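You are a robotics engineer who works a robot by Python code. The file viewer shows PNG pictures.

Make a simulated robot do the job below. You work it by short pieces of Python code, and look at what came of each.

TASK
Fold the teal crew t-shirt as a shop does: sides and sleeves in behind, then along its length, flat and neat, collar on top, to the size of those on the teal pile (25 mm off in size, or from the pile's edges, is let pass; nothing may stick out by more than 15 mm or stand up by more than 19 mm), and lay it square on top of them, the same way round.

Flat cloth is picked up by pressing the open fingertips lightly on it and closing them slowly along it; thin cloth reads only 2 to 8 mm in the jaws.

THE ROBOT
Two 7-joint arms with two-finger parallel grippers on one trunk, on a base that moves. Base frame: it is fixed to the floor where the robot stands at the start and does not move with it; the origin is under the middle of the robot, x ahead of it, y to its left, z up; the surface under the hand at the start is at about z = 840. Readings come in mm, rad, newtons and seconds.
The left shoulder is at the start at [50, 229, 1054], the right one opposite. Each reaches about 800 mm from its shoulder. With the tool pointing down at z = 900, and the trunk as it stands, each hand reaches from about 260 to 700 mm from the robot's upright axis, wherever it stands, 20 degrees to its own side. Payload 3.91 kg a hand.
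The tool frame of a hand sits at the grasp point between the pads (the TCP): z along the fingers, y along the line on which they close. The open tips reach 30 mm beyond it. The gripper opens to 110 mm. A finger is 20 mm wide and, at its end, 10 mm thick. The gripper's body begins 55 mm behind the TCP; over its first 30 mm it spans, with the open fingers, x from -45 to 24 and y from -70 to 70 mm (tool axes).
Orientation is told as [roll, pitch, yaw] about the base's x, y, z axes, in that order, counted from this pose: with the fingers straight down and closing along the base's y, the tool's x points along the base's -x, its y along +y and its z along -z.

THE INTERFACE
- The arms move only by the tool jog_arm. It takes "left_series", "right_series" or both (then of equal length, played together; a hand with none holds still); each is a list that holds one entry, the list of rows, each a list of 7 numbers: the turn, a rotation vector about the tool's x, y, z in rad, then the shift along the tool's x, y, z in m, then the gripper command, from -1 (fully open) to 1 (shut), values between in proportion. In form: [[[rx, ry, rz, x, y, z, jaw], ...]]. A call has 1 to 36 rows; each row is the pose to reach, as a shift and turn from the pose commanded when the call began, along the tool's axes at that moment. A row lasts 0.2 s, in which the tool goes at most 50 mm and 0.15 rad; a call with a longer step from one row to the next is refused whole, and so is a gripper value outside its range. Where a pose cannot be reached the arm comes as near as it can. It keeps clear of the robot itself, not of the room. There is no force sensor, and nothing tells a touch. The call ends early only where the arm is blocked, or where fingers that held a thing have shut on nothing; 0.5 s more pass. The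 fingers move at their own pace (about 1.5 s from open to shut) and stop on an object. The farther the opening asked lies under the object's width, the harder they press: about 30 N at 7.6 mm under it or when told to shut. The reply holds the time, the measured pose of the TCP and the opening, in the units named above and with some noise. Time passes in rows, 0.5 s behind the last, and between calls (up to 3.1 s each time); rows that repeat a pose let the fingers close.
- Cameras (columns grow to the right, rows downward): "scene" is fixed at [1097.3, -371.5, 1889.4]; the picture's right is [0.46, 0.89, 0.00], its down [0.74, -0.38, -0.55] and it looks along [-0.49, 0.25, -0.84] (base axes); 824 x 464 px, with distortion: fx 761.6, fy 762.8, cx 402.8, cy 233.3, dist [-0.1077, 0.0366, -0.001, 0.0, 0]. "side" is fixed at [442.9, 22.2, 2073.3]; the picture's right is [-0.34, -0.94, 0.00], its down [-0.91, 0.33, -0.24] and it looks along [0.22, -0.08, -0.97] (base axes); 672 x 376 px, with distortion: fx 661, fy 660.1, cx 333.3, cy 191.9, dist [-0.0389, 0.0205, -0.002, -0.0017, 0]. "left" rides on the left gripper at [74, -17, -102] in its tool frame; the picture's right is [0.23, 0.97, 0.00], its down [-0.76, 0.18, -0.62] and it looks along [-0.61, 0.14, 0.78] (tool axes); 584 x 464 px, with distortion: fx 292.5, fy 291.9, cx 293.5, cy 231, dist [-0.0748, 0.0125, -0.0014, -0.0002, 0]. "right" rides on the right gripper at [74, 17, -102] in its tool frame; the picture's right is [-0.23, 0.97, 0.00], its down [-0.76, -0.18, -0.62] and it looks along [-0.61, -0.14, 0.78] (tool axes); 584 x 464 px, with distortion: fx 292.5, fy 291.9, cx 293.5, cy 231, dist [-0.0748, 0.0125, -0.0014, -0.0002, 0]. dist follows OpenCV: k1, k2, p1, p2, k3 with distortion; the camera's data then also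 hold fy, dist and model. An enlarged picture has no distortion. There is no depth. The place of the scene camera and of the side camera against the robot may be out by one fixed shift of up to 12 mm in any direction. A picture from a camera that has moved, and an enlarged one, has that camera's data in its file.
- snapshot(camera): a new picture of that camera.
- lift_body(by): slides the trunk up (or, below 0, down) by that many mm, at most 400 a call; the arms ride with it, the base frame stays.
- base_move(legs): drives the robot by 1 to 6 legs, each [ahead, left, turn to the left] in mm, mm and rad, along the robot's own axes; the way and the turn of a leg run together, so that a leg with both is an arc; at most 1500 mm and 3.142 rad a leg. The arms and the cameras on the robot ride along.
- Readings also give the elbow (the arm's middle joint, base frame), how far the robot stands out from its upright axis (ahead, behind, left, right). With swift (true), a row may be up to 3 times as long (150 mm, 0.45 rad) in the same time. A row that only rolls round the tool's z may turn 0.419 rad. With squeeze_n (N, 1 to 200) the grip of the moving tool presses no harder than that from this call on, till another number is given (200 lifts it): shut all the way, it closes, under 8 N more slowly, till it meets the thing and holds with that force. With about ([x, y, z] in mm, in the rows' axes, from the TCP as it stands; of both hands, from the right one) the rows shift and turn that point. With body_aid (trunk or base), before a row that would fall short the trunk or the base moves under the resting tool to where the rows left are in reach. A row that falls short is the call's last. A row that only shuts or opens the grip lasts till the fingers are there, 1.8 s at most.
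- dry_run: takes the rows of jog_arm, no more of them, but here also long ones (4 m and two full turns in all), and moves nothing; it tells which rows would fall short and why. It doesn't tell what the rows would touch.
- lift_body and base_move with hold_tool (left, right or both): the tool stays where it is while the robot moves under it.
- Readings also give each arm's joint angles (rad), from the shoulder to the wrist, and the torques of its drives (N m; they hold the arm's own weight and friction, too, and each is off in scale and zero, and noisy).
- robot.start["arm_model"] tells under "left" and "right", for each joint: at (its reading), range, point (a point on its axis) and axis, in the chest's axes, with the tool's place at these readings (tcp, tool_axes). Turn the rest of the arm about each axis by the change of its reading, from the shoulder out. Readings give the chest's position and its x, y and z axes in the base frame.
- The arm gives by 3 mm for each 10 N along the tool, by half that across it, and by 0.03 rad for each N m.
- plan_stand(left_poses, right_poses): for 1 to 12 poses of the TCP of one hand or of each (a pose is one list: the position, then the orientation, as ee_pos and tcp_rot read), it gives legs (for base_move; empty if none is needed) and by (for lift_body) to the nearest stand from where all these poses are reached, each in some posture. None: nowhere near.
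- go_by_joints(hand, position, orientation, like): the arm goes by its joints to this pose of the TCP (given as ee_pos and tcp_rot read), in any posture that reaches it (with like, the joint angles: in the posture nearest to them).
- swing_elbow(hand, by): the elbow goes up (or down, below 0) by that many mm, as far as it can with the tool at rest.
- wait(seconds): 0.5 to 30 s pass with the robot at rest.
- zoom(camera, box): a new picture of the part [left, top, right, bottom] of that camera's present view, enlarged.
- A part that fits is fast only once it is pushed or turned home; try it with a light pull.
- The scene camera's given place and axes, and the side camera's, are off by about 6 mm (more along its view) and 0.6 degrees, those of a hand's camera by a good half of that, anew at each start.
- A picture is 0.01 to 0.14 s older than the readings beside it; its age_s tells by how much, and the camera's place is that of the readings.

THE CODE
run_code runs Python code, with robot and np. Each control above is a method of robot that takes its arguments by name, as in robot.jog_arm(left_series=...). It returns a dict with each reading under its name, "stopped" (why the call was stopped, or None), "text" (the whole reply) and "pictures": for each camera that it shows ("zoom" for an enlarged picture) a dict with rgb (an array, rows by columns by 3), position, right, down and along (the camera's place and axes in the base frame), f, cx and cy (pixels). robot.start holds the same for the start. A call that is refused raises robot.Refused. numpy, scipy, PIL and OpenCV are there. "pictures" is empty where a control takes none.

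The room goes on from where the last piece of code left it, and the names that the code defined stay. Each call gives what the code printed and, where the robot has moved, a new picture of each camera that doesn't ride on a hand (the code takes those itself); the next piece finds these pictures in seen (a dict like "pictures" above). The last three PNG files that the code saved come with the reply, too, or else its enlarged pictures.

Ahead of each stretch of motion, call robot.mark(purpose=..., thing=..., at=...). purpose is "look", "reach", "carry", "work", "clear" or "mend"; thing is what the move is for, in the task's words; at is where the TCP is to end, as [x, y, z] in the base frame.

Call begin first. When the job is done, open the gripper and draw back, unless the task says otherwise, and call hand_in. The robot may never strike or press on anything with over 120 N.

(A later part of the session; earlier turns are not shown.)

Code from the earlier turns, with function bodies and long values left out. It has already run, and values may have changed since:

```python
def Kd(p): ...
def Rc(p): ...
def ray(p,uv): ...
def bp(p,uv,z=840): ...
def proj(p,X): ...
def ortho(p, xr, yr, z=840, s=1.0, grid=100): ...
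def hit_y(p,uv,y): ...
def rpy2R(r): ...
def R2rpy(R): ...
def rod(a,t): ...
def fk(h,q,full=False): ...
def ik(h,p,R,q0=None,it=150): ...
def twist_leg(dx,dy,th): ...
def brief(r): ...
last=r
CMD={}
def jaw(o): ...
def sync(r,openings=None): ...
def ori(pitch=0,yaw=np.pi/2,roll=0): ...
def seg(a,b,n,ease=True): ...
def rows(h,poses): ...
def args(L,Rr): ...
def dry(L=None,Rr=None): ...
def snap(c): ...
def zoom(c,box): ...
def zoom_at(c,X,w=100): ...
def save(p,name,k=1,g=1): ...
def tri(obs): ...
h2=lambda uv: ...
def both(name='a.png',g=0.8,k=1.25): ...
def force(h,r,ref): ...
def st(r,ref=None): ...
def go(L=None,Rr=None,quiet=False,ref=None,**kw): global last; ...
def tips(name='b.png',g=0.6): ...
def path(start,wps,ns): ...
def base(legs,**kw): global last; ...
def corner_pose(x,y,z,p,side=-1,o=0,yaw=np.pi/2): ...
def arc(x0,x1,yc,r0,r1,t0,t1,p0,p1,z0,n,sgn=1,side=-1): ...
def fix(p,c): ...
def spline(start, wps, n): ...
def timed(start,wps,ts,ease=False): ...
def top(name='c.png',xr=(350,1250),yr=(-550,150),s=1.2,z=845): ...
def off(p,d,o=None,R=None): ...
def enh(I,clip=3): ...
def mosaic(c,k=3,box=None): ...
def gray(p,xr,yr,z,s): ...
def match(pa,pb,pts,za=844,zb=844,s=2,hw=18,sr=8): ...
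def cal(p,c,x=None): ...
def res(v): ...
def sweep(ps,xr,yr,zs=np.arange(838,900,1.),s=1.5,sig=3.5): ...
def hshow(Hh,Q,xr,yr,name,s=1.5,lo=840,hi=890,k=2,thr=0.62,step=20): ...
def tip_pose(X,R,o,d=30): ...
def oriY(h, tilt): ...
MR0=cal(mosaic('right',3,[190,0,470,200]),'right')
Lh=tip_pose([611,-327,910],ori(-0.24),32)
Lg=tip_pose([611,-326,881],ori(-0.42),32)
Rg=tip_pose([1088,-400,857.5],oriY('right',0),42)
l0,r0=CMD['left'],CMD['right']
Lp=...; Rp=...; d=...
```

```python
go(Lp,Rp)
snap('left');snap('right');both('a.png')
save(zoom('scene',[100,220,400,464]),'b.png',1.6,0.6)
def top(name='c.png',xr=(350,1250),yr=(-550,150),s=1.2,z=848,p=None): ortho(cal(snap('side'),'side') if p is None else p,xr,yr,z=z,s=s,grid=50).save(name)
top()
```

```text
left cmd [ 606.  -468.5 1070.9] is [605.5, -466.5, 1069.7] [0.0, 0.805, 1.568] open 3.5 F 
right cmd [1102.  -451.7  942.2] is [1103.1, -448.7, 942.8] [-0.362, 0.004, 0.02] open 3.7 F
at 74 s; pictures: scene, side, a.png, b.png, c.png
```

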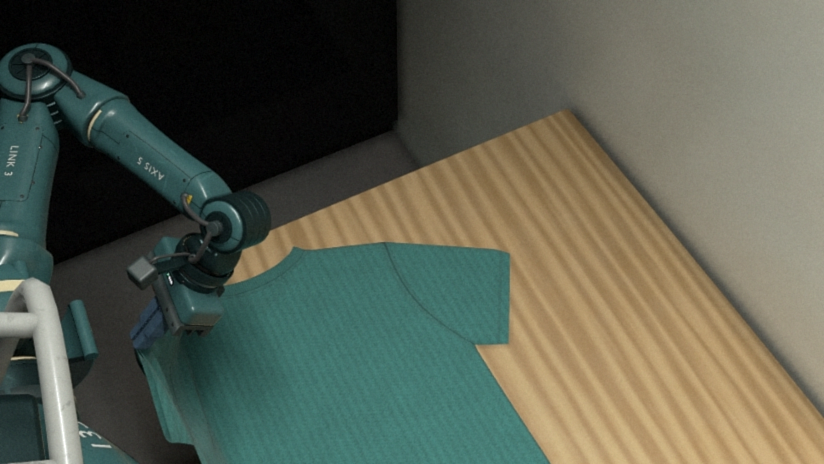

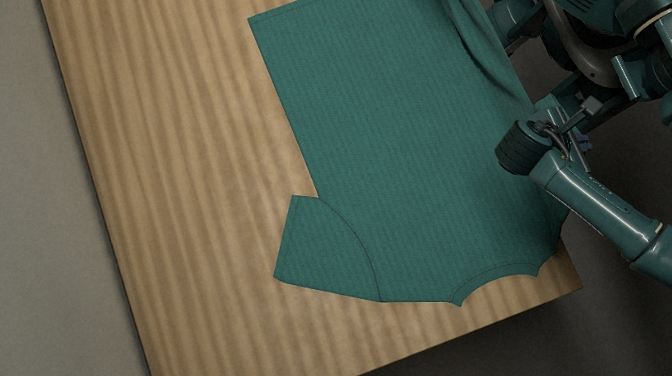

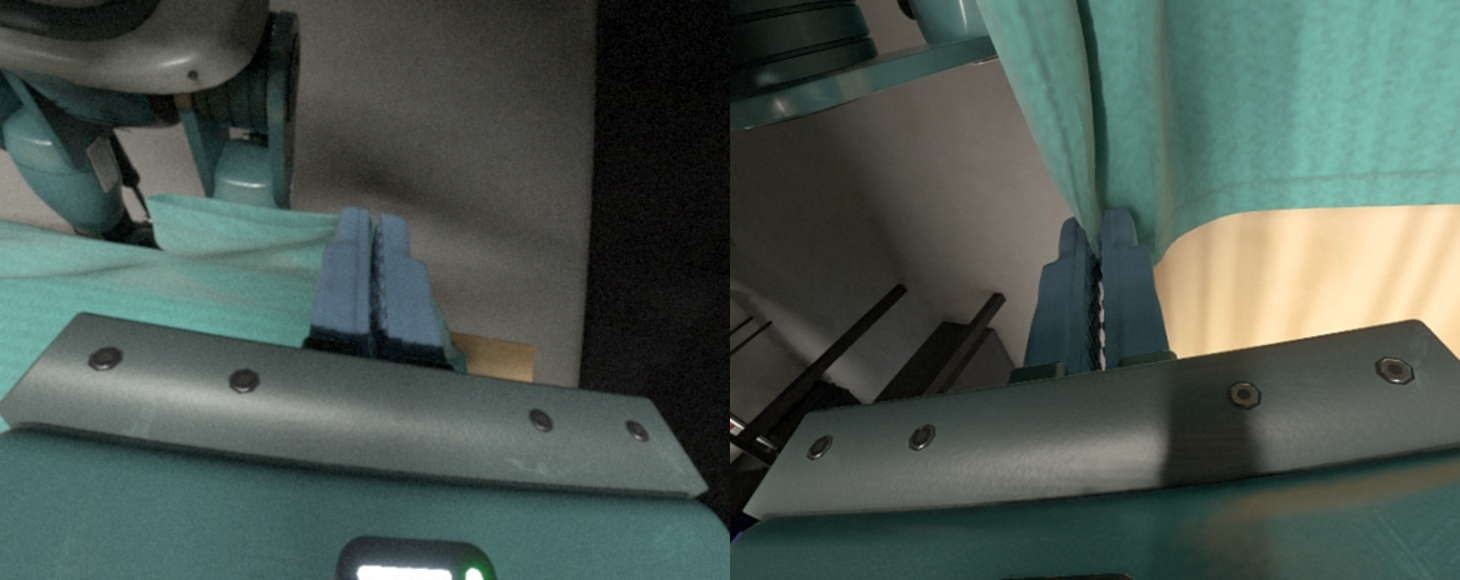

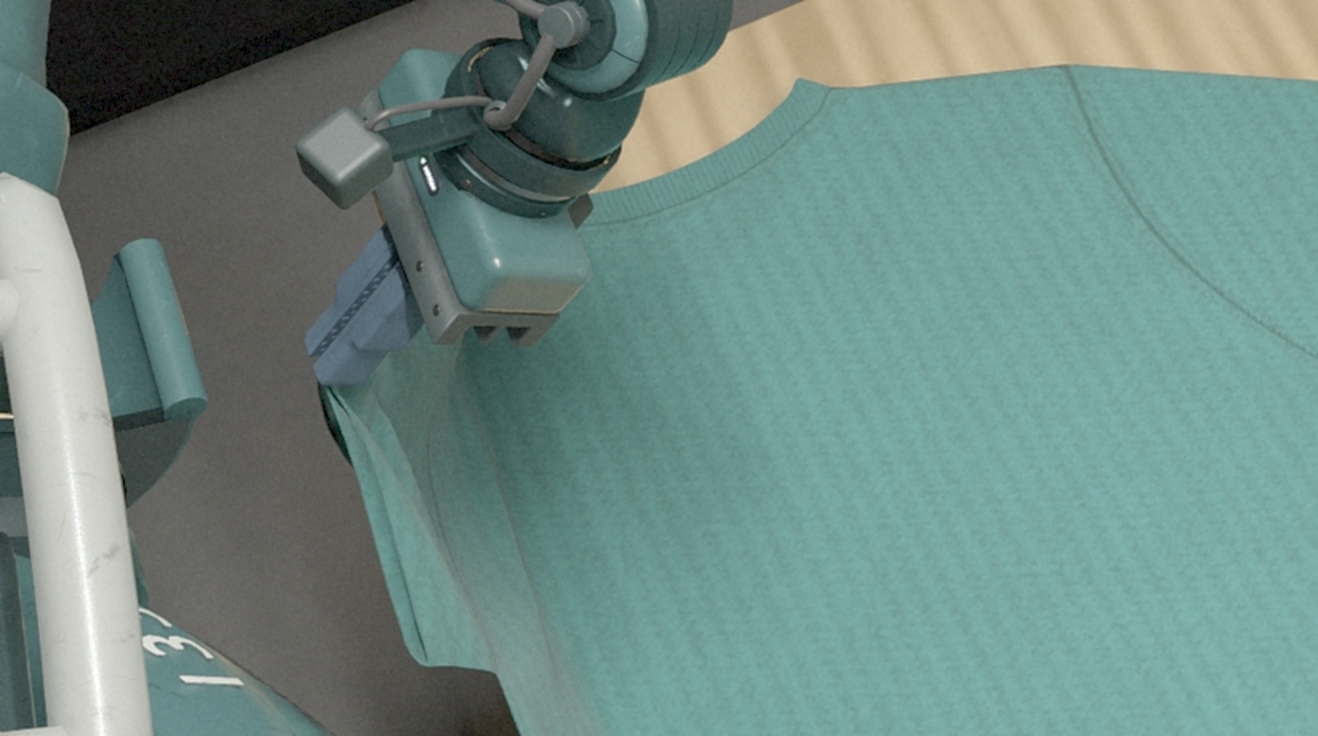

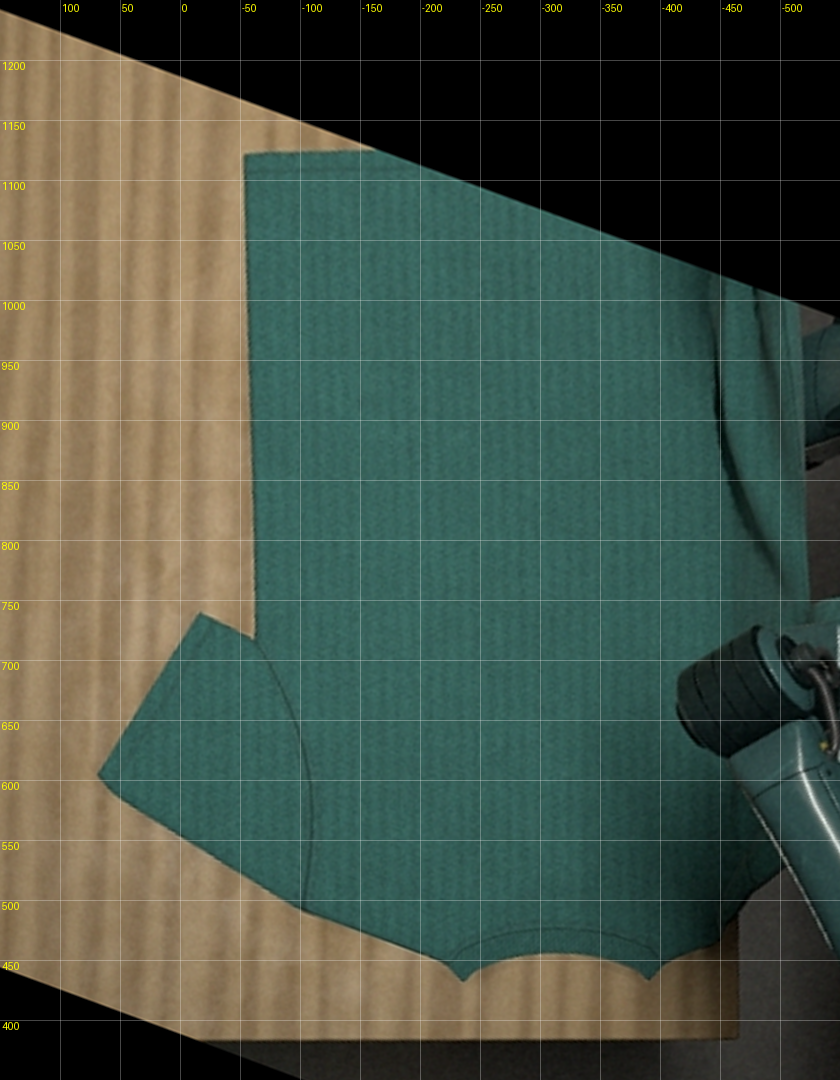

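```python
Lp=timed(CMD['left'],[tip_pose([606,-442,1038],ori(0.88),0),tip_pose([606,-385,985],ori(0.9),0),tip_pose([606,-256,859],ori(0.9),0)],[3,6.5,15],True)
Rp=timed(CMD['right'],[tip_pose([1103,-432,912],oriY('right',0.55),0),tip_pose([1104,-405,892],oriY('right',0.75),0),tip_pose([1105,-362,853],oriY('right',0.85),0)],[3,6.5,15],True)
d=dry(Lp,Rp)
if 'every row' in d['text']: go(Lp,Rp)
snap('left');snap('right');both('a.png')
save(zoom('scene',[130,250,410,464]),'b.png',1.6,0.6)
top()
```

```text
every row is in reach
left cmd [ 606.  -232.5  877.6] is [605.9, -231.0, 876.4] [-0.007, 0.909, 1.567] open 3.5 F 
right cmd [1105.  -339.5  872.8] is [1103.2, -337.8, 872.1] [-0.854, 0.011, 0.017] open 3.5 F
at 78 s; pictures: scene, side, a.png, b.png, c.png
```

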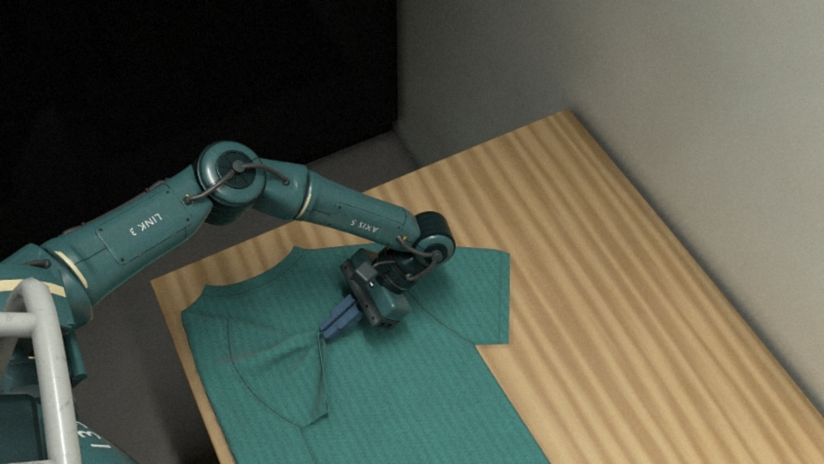

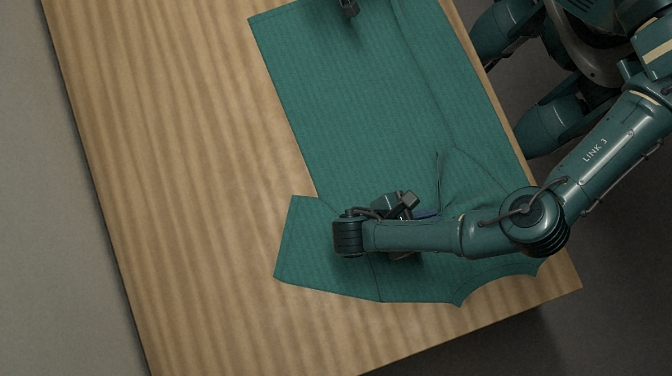

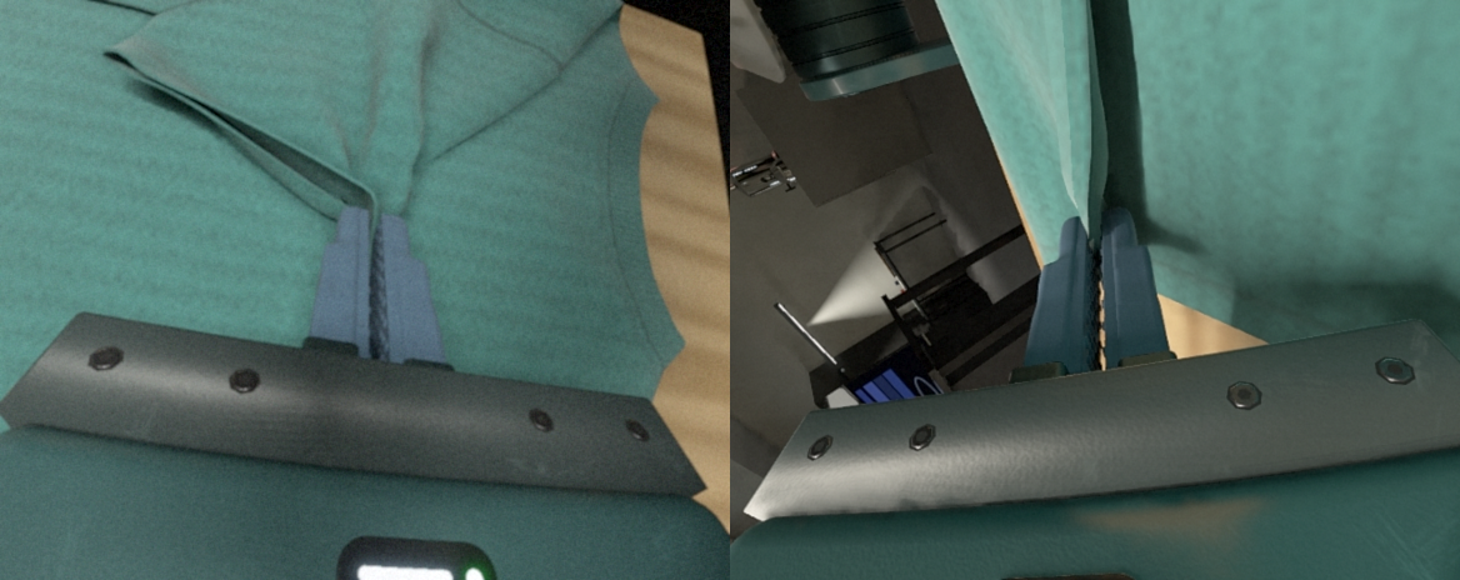

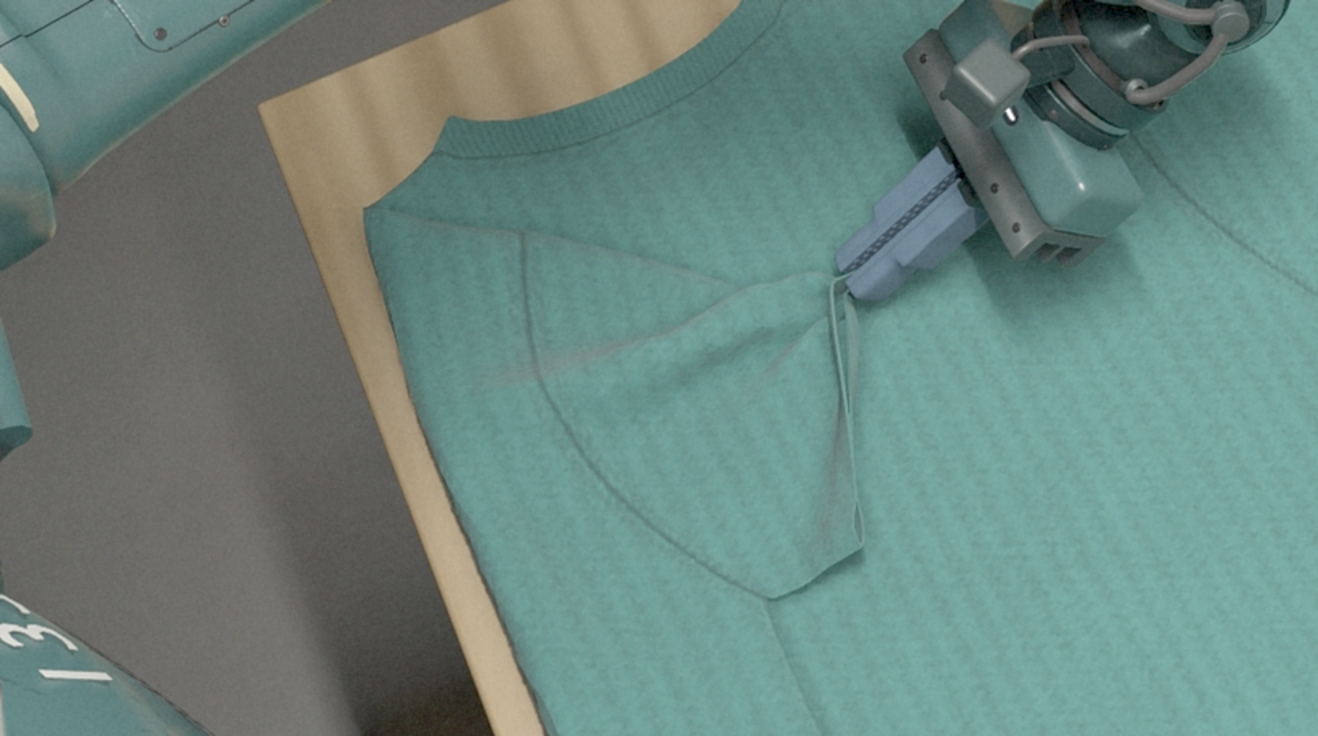

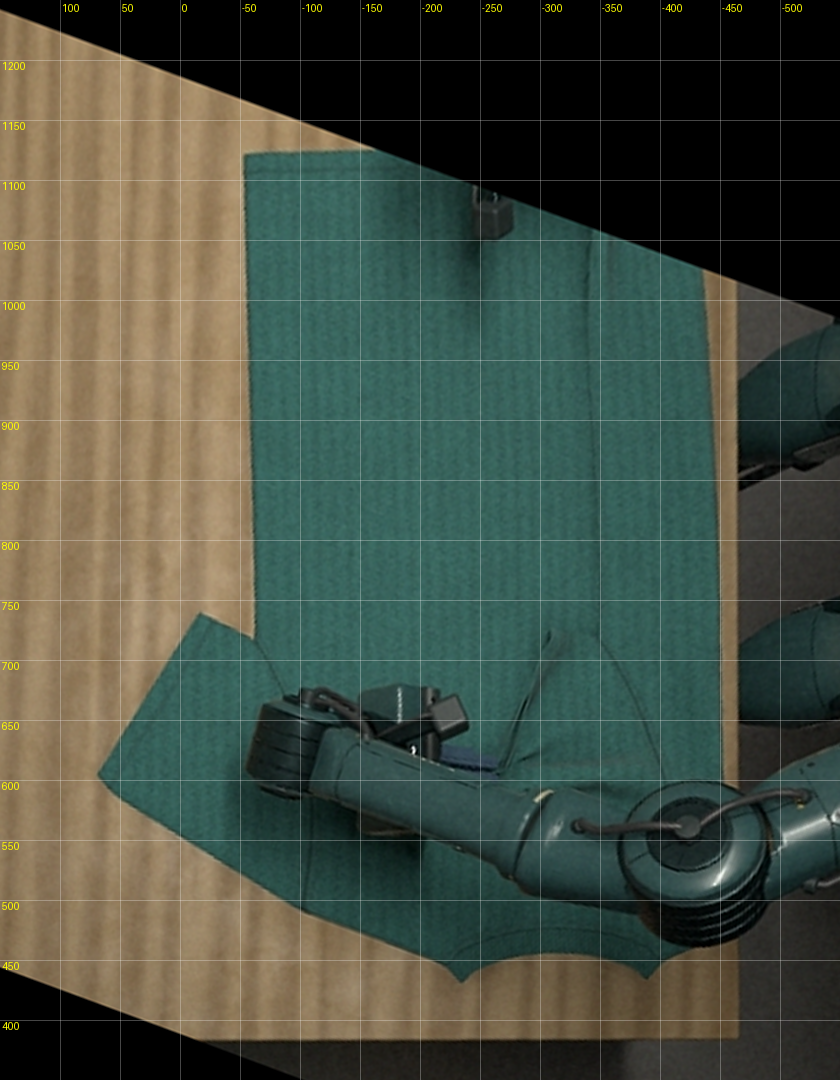

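```python
robot.mark(purpose='clear',thing='teal crew t-shirt: near flap',at=[606,-140,960])
l0,r0=CMD['left'],CMD['right']
Lp=timed(l0,[off(l0,[0,3,-2],36),off(l0,[0,38,6],36),off(l0,[0,92,82],36,ori(0.35))],[3,6,12])
Rp=timed(r0,[off(r0,[0,-3,5],20),off(r0,[0,32,9],24),off(r0,[0,110,85],36,oriY('right',0.35))],[3,6,12])
d=dry(Lp,Rp)
if 'every row' in d['text']: go(Lp,Rp)
snap('left');snap('right');both('a.png')
M1={c:cal(mosaic(c,k,b),c) for c,k,b in [('scene',3,[120,200,600,464]),('side',3,[220,0,600,330]),('left',2,[0,0,584,300]),('right',2,[0,0,584,400])]}
xr,yr=(430,820),(-470,-180)
Hh,Q=sweep([M1['scene'],M1['side'],M1['left']],xr,yr); hshow(Hh,Q,xr,yr,'b.png')
save(zoom('scene',[130,250,410,464]),'c.png',1.6,0.6)
```

```text
every row is in reach
left cmd [ 606.  -140.5  959.6] is [606.3, -138.5, 957.5] [-0.002, 0.356, 1.566] open 36.0 F 
right cmd [1105.  -229.5  957.8] is [1101.4, -226.5, 956.4] [-0.358, 0.007, 0.021] open 36.6 F
at 81 s; pictures: scene, side, a.png, b.png, c.png
```

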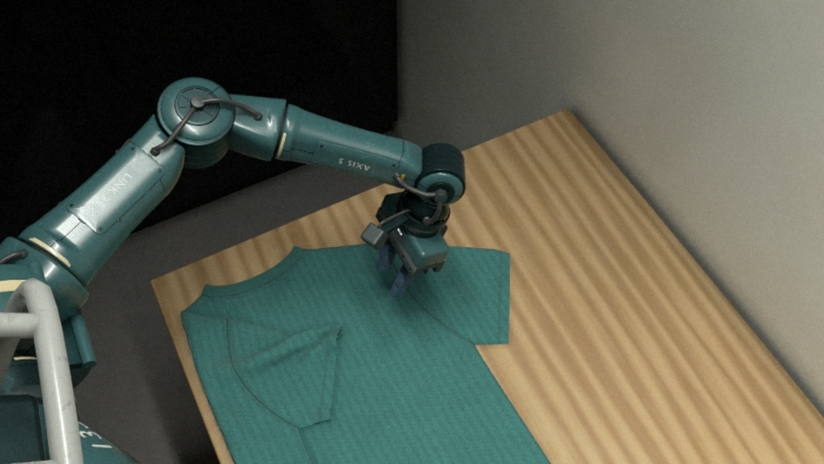

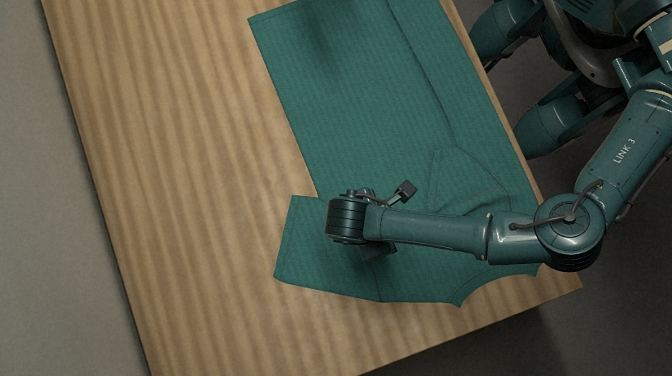

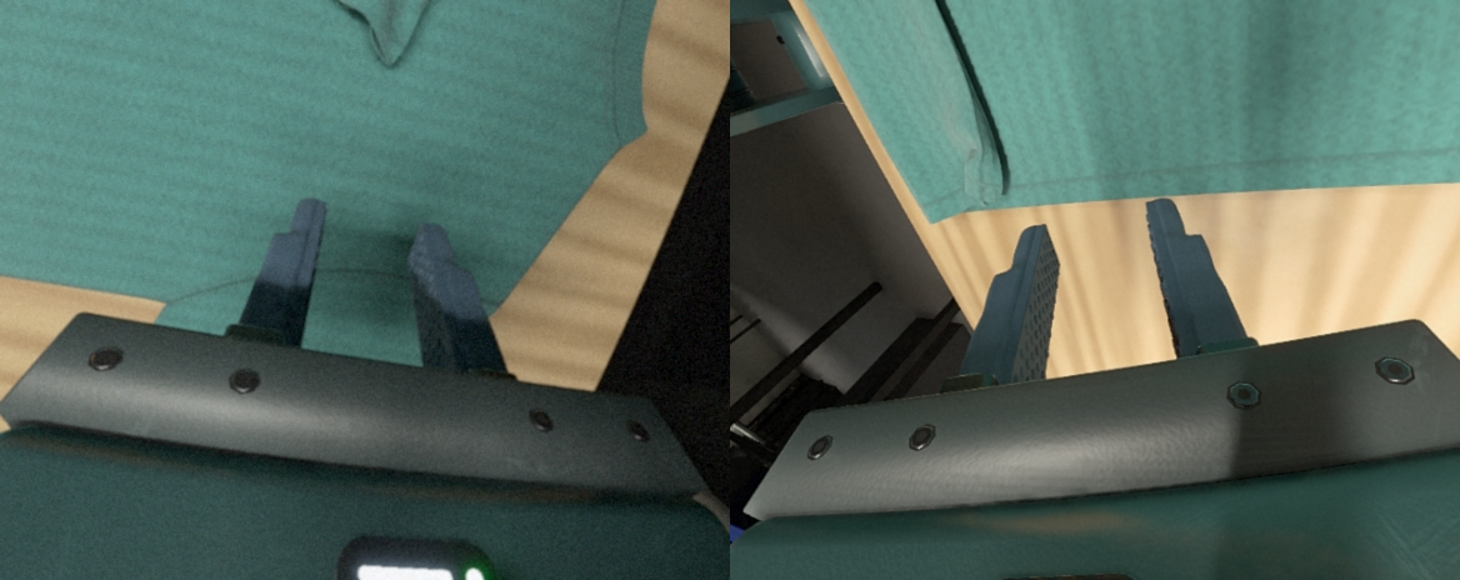

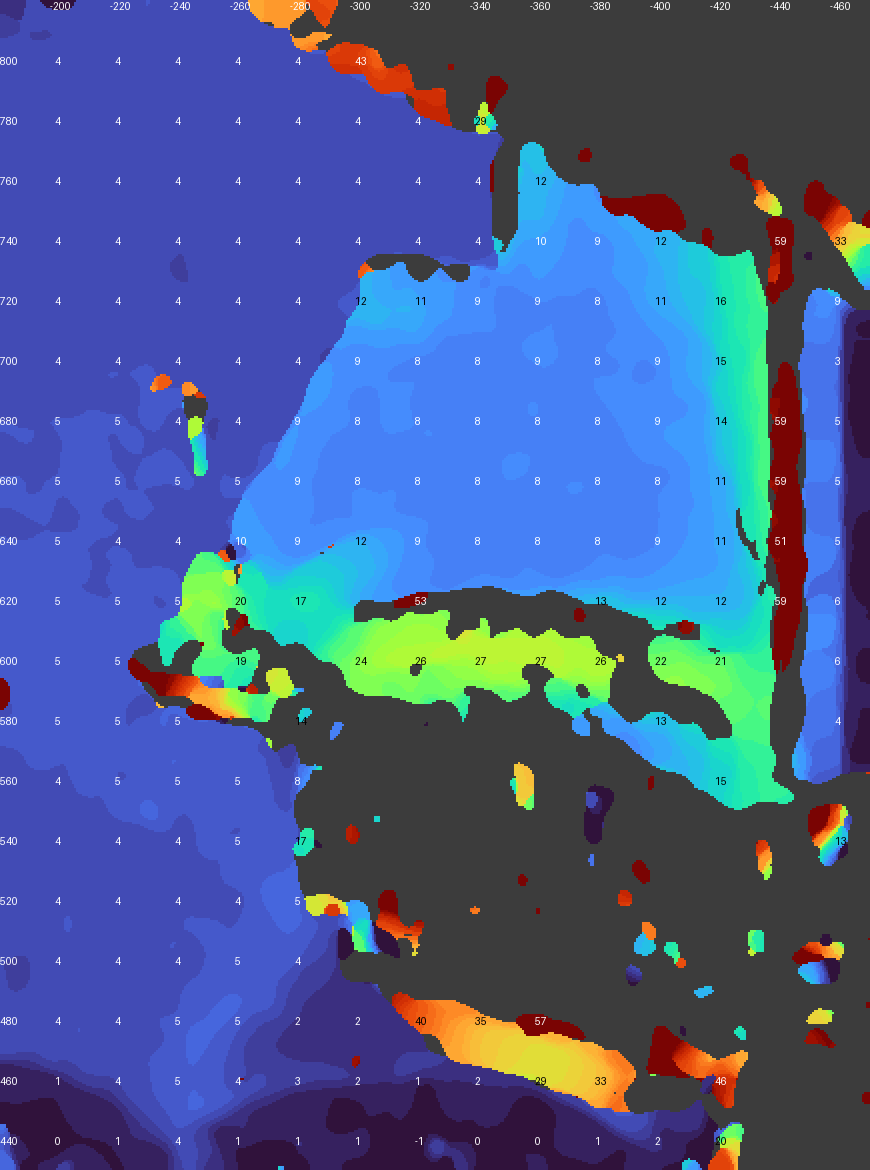

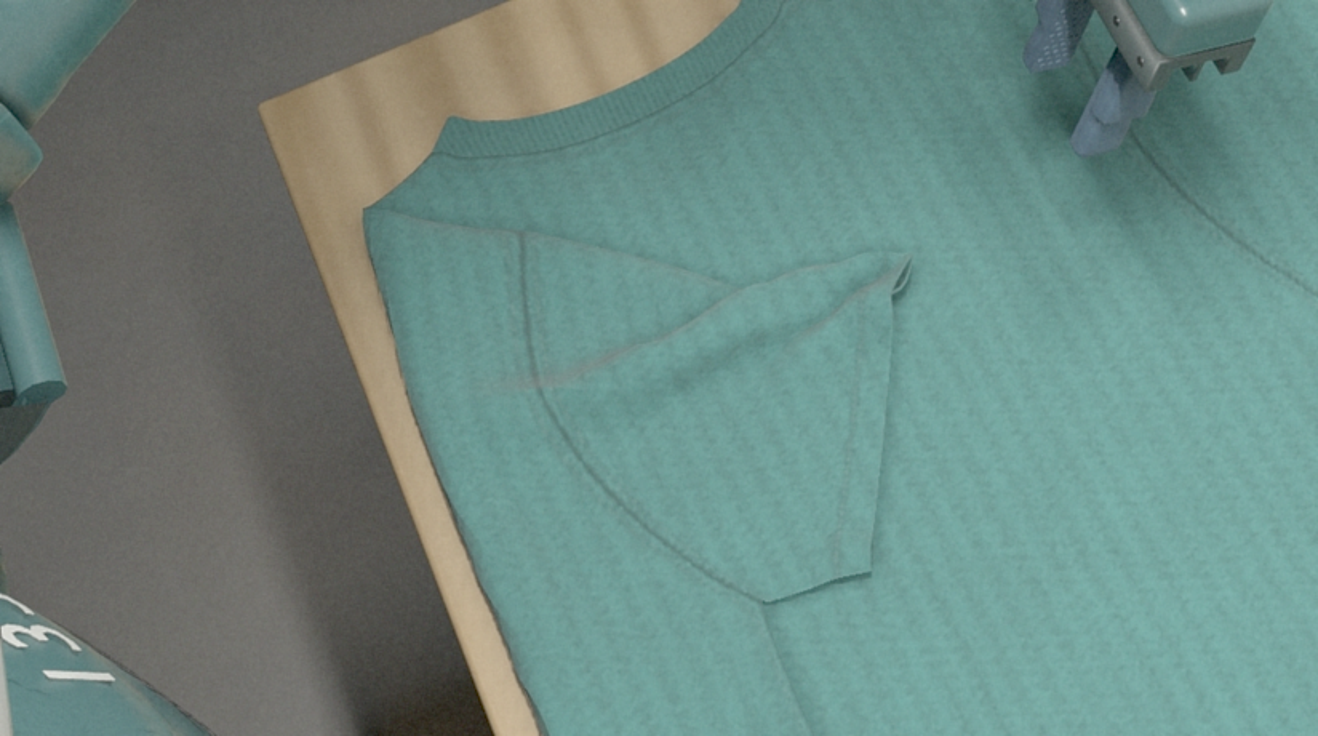

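```python
enh(ortho(M1['scene'],(420,760),(-470,-180),z=849,s=3,grid=20)).save('a.png')
enh(ortho(M1['right'],(960,1160),(-480,-260),z=849,s=4,grid=20)).save('b.png')
save(zoom('right',[60,60,300,240]),'c.png',2,0.7)
```

```text
at 81 s; pictures: a.png, b.png, c.png
```

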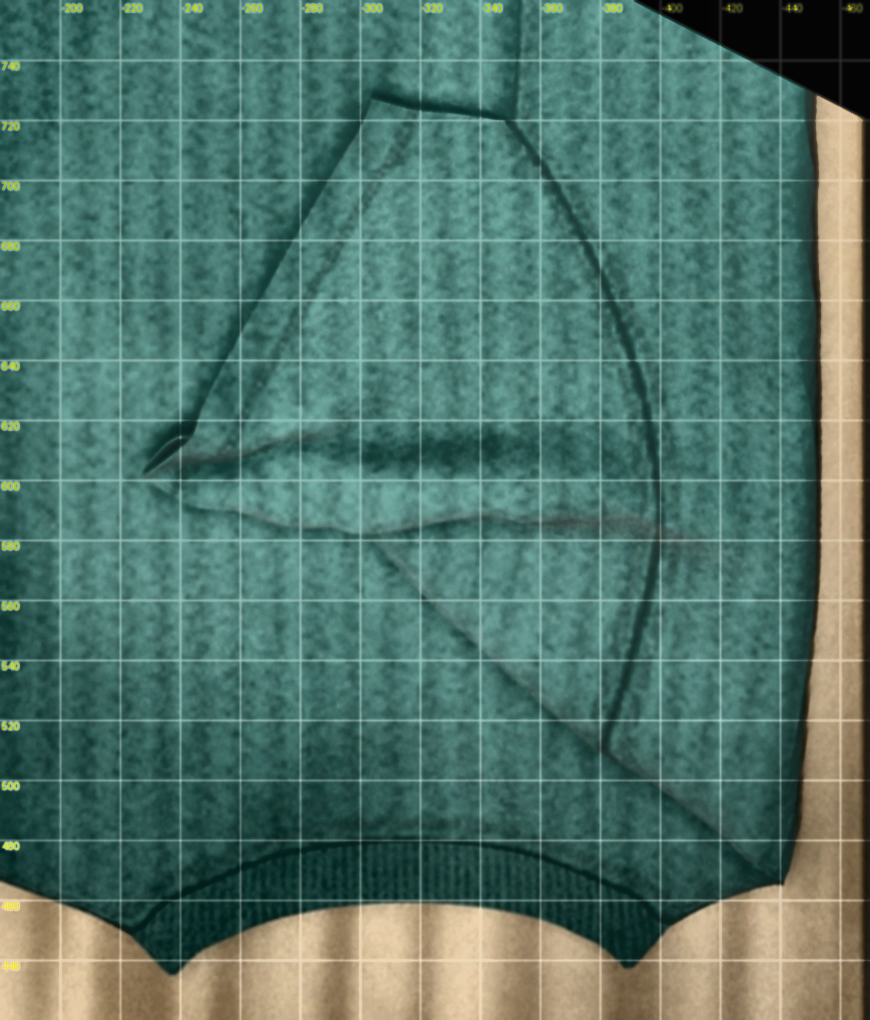

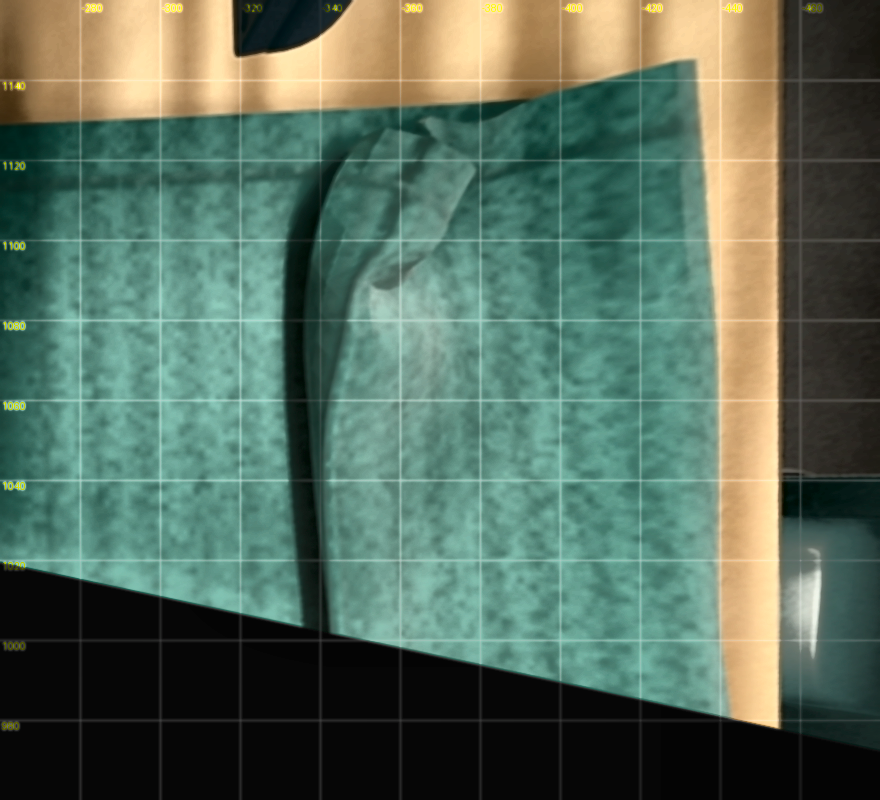

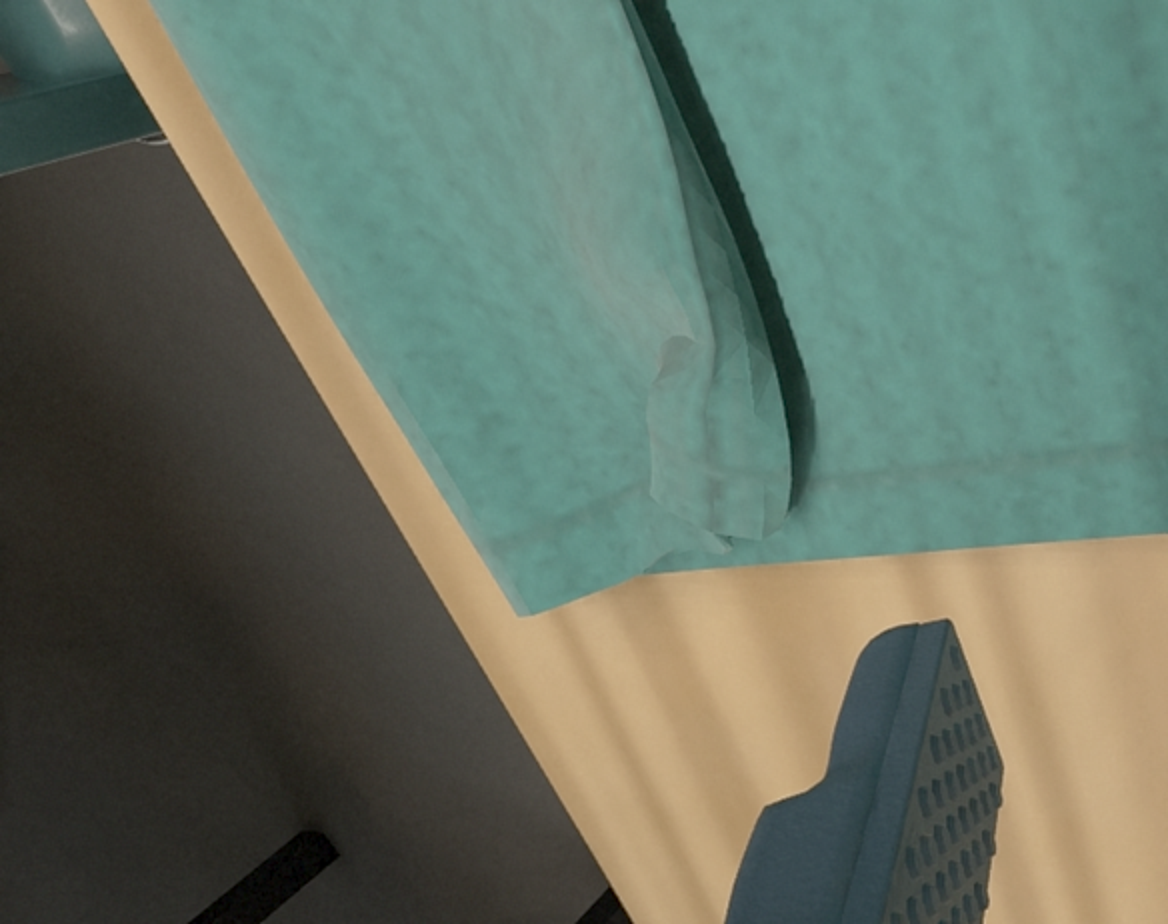

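```python
robot.mark(purpose='mend',thing='teal crew t-shirt: smooth ridge in sleeve and ear at hem',at=[583,-325,881])
sync(last)
RL=ori(0); RR=oriY('right',0)
Lp=timed(CMD['left'],[tip_pose([600,-290,900],ori(0.05),16),tip_pose([599,-325,872],RL,14),tip_pose([598,-325,864],RL,16),tip_pose([592,-325,857],RL,29),tip_pose([583,-325,851.5],RL,48),tip_pose([583,-325,851.5],RL,48),tip_pose([585,-315,885],RL,48),tip_pose([595,-215,925],RL,40)],[6,9,11,14,17,18,21,27])
Rp=timed(CMD['right'],[tip_pose([1108,-355,897],oriY('right',0.05),36),tip_pose([1108,-390,868],RR,36),tip_pose([1108,-390,858],RR,36),tip_pose([1108,-387,851],RR,48),tip_pose([1108,-379,848.5],RR,82),tip_pose([1108,-379,848.5],RR,82),tip_pose([1108,-372,882],RR,82),tip_pose([1100,-290,925],RR,50)],[6,9,11,14,17,18,21,27])
d=dry(Lp,Rp)
if 'every row' in d['text']: go(Lp,Rp)
M2={c:cal(mosaic(c,k,b),c) for c,k,b in [('scene',3,[120,200,600,464]),('side',3,[220,0,600,330]),('left',2,[0,0,584,300]),('right',2,[0,0,584,400])]}
xr,yr=(430,820),(-470,-180)
Hh,Q=sweep([M2['scene'],M2['side'],M2['left']],xr,yr); hshow(Hh,Q,xr,yr,'a.png')
save(zoom('scene',[130,250,410,464]),'b.png',1.6,0.6)
save(zoom('right',[100,60,340,240]),'c.png',2,0.7)
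```

```text
every row is in reach
left cmd [ 595. -215.  955.] is [595.5, -214.6, 953.8] [0.002, 0.0, 1.574] open 41.4 F 
right cmd [1100. -290.  955.] is [1099.9, -289.8, 954.8] [-0.002, -0.003, 0.002] open 49.8 F
at 87 s; pictures: scene, side, a.png, b.png, c.png
```

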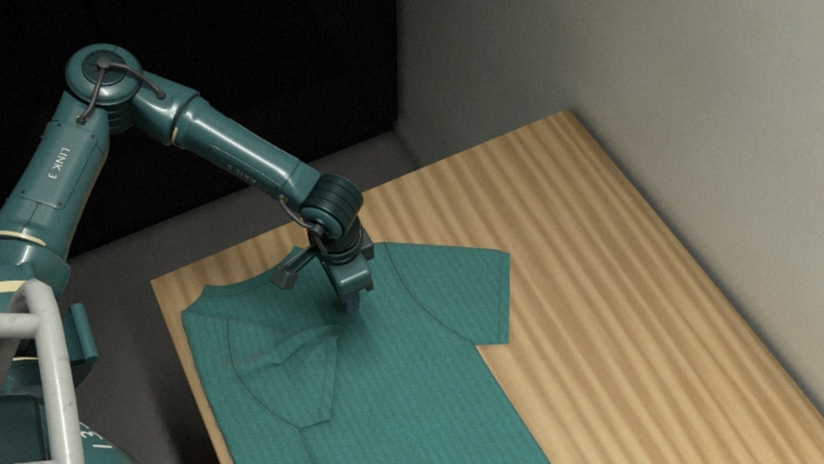

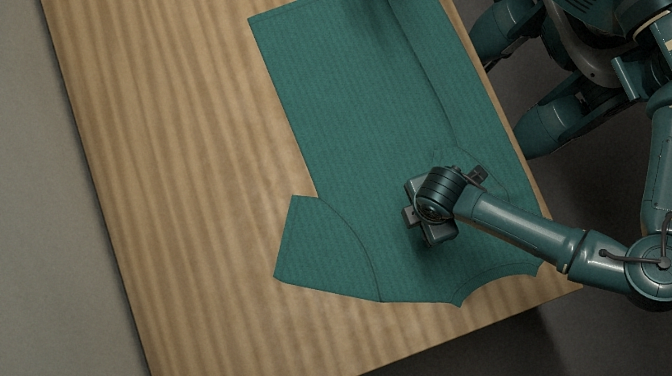

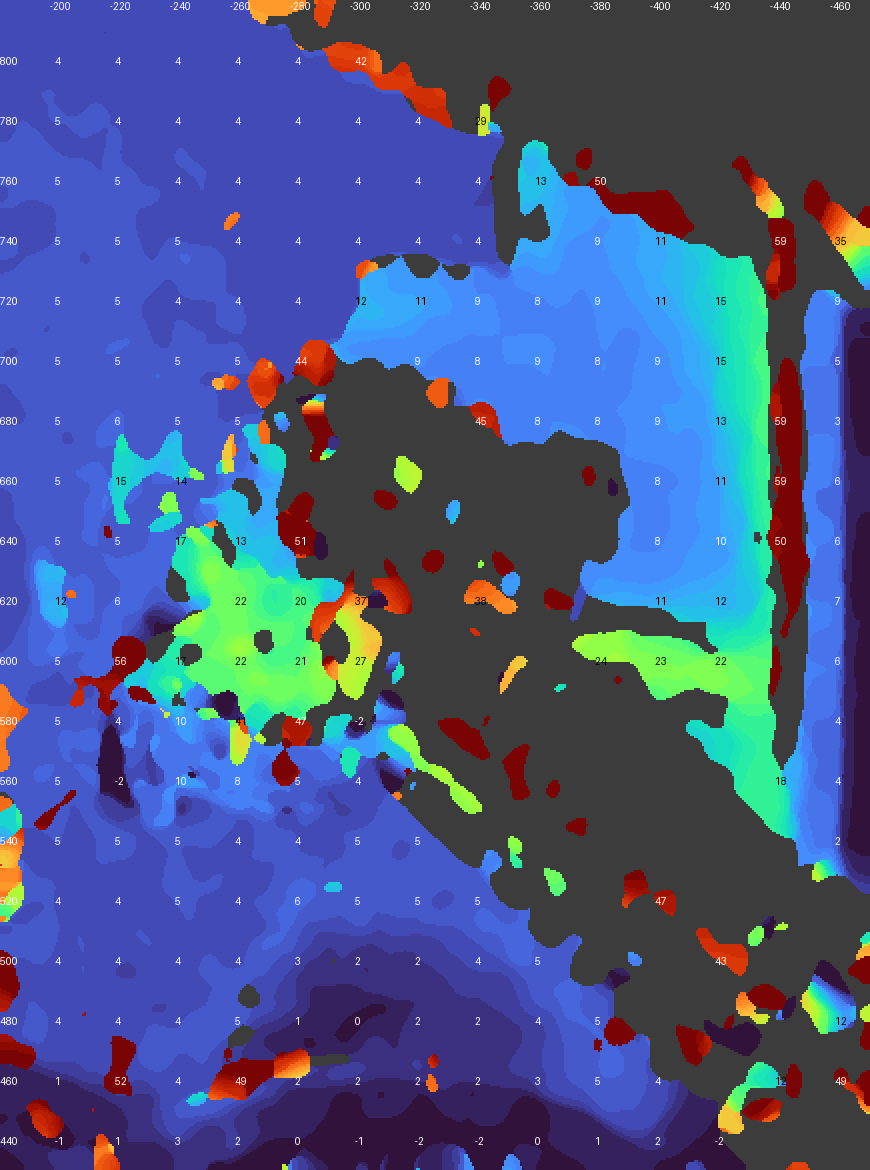

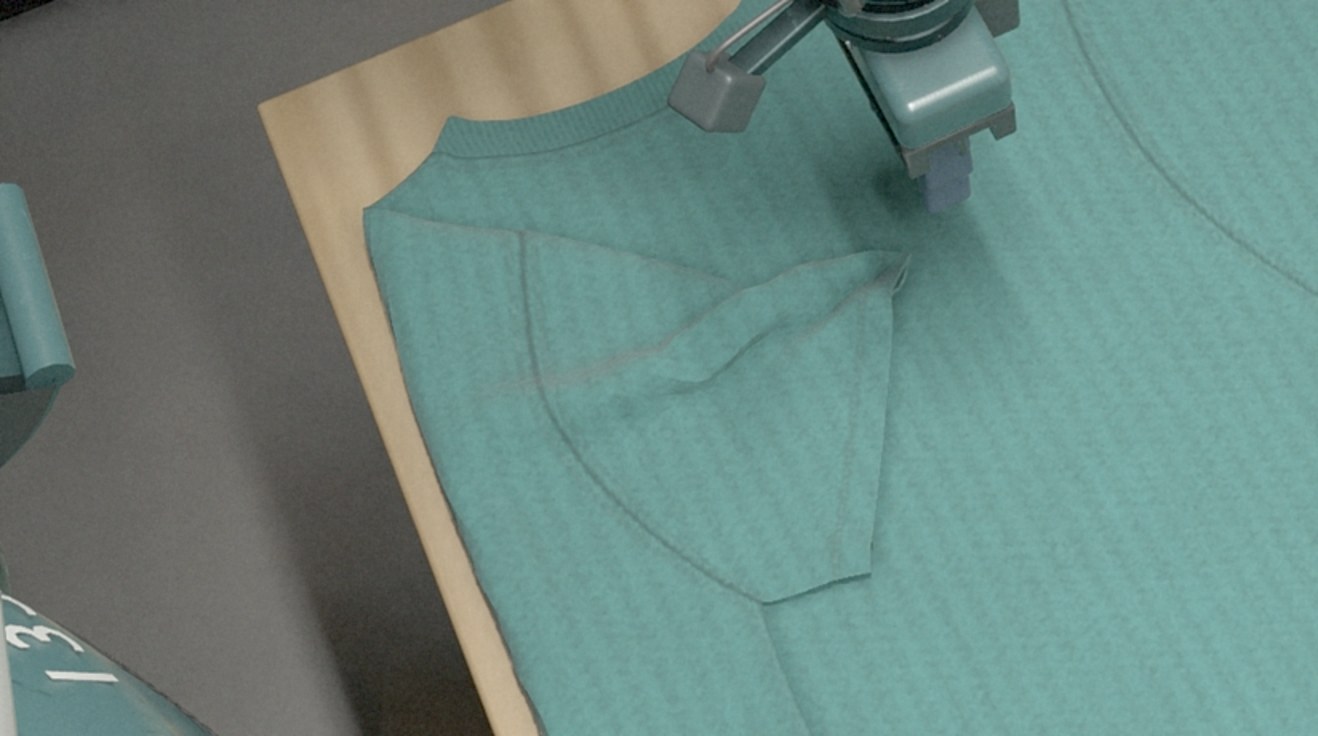

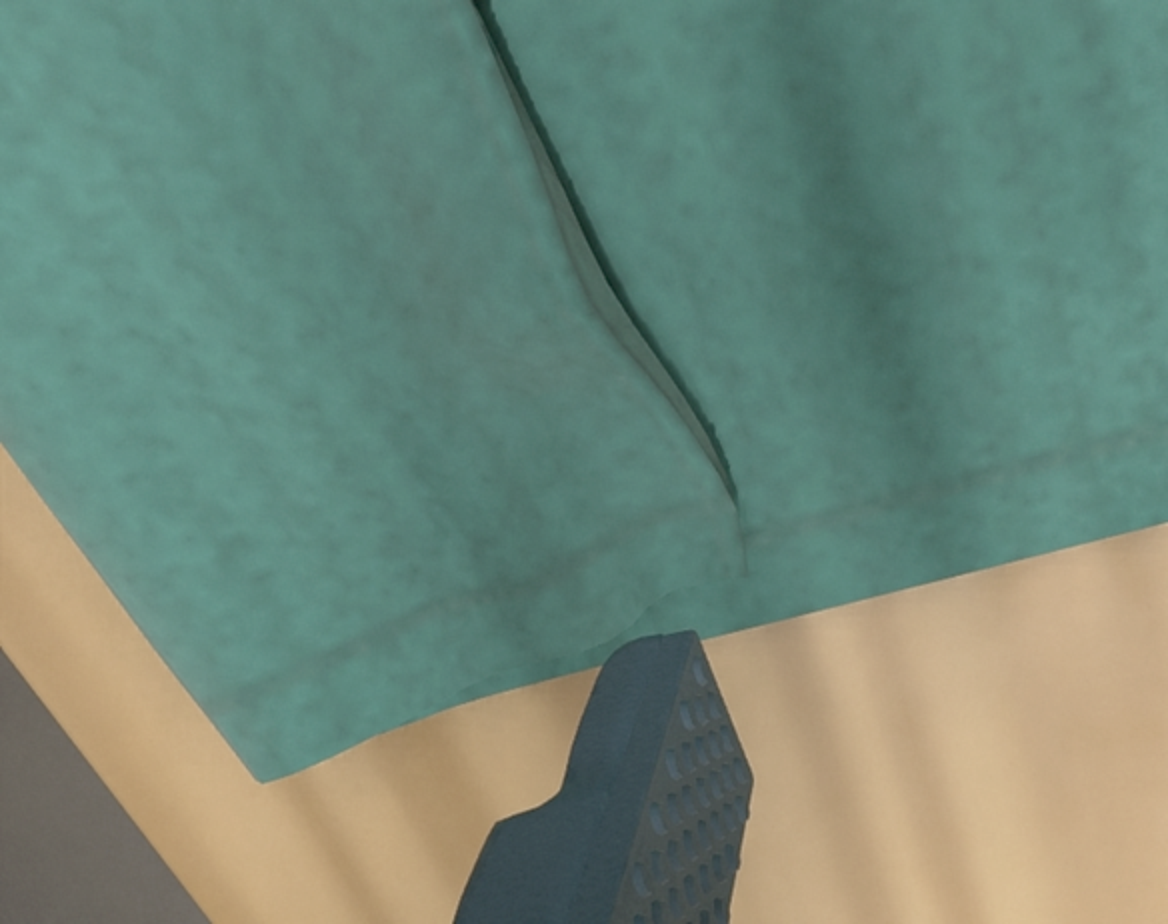

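```python
robot.mark(purpose='mend',thing='teal crew t-shirt: smooth ridge in sleeve',at=[587,-342,875])
Lp=timed(CMD['left'],[tip_pose([598,-325,885],RL,50),tip_pose([598,-342,856],RL,50)],[5,8],True)
ref=go(Lp,None)
r=go(seg(CMD['left'],tip_pose([598,-342,845.5],RL,50),3),None,ref=ref)
save(zoom('left',[150,60,450,280]),'a.png',2,0.7)
```

```text
left cmd [ 598. -342.  886.] is [598.1, -341.5, 884.4] [0.005, -0.007, 1.574] open 50.9 F 
right cmd [1100. -290.  955.] is [1100.1, -290.2, 955.0] [0.0, -0.003, 0.0] open 49.8 F 
left cmd [ 598.  -342.   875.5] is [598.4, -341.8, 875.9] [0.002, -0.007, 1.574] open 50.9 F [1.  1.9 1.9]
right cmd [1100. -290.  955.] is [1100.3, -290.6, 954.7] [0.0, -0.003, 0.0] open 49.8 F [-1.1  1.  -2.7]
at 91 s; pictures: scene, side, a.png
```

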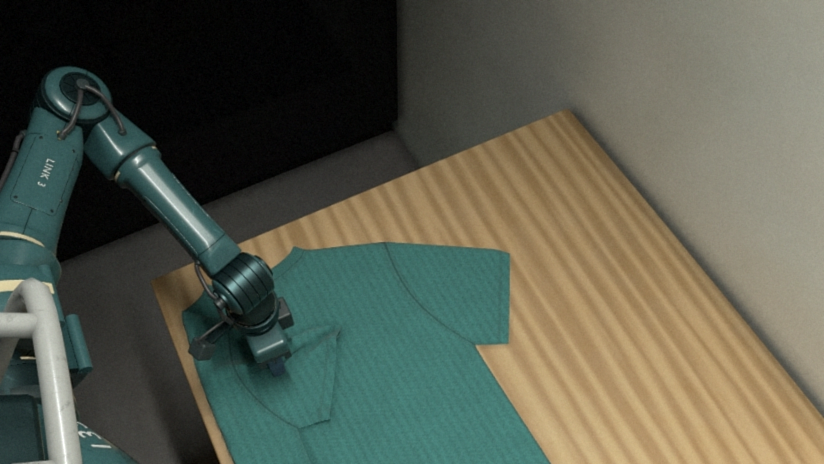

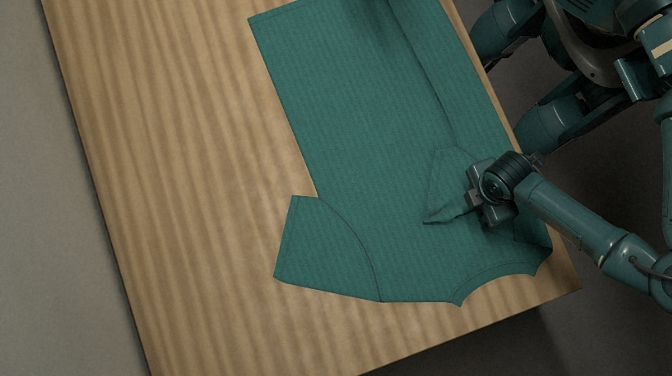

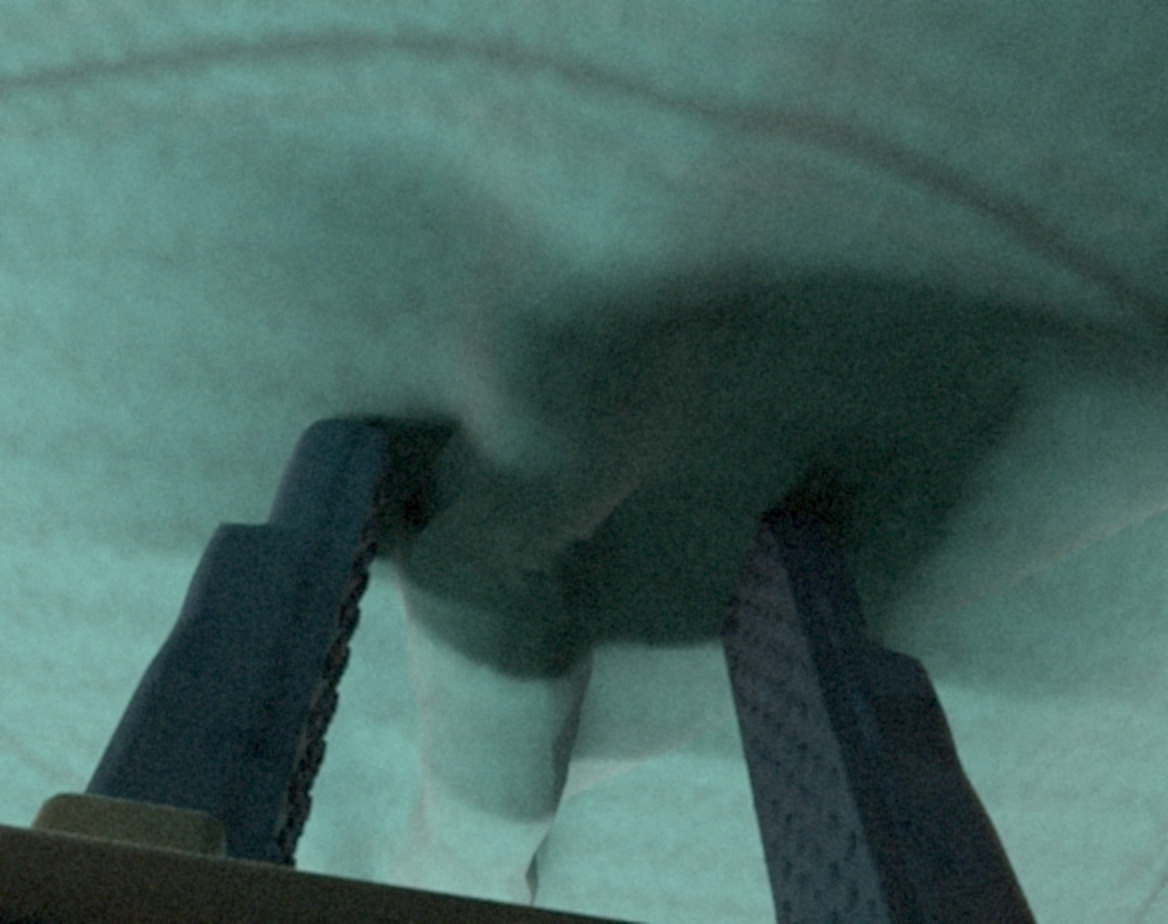

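```python
Lp=timed(CMD['left'],[tip_pose([598,-342,843.5],RL,50),tip_pose([585.5,-342,843.5],RL,75)],[1,7])
r=go(Lp,None,ref=ref)
save(zoom('left',[150,60,450,280]),'a.png',2,0.7)
save(zoom('scene',[130,250,410,464]),'b.png',1.6,0.6)
```

```text
left cmd [ 585.5 -342.   873.5] is [587.5, -341.7, 875.8] [0.002, -0.003, 1.569] open 75.0 F [4.7 1.4 2.5]
right cmd [1100. -290.  955.] is [1100.4, -290.6, 955.1] [0.0, -0.003, 0.0] open 49.8 F [-1.   0.7 -0.9]
at 93 s; pictures: scene, side, a.png, b.png
```

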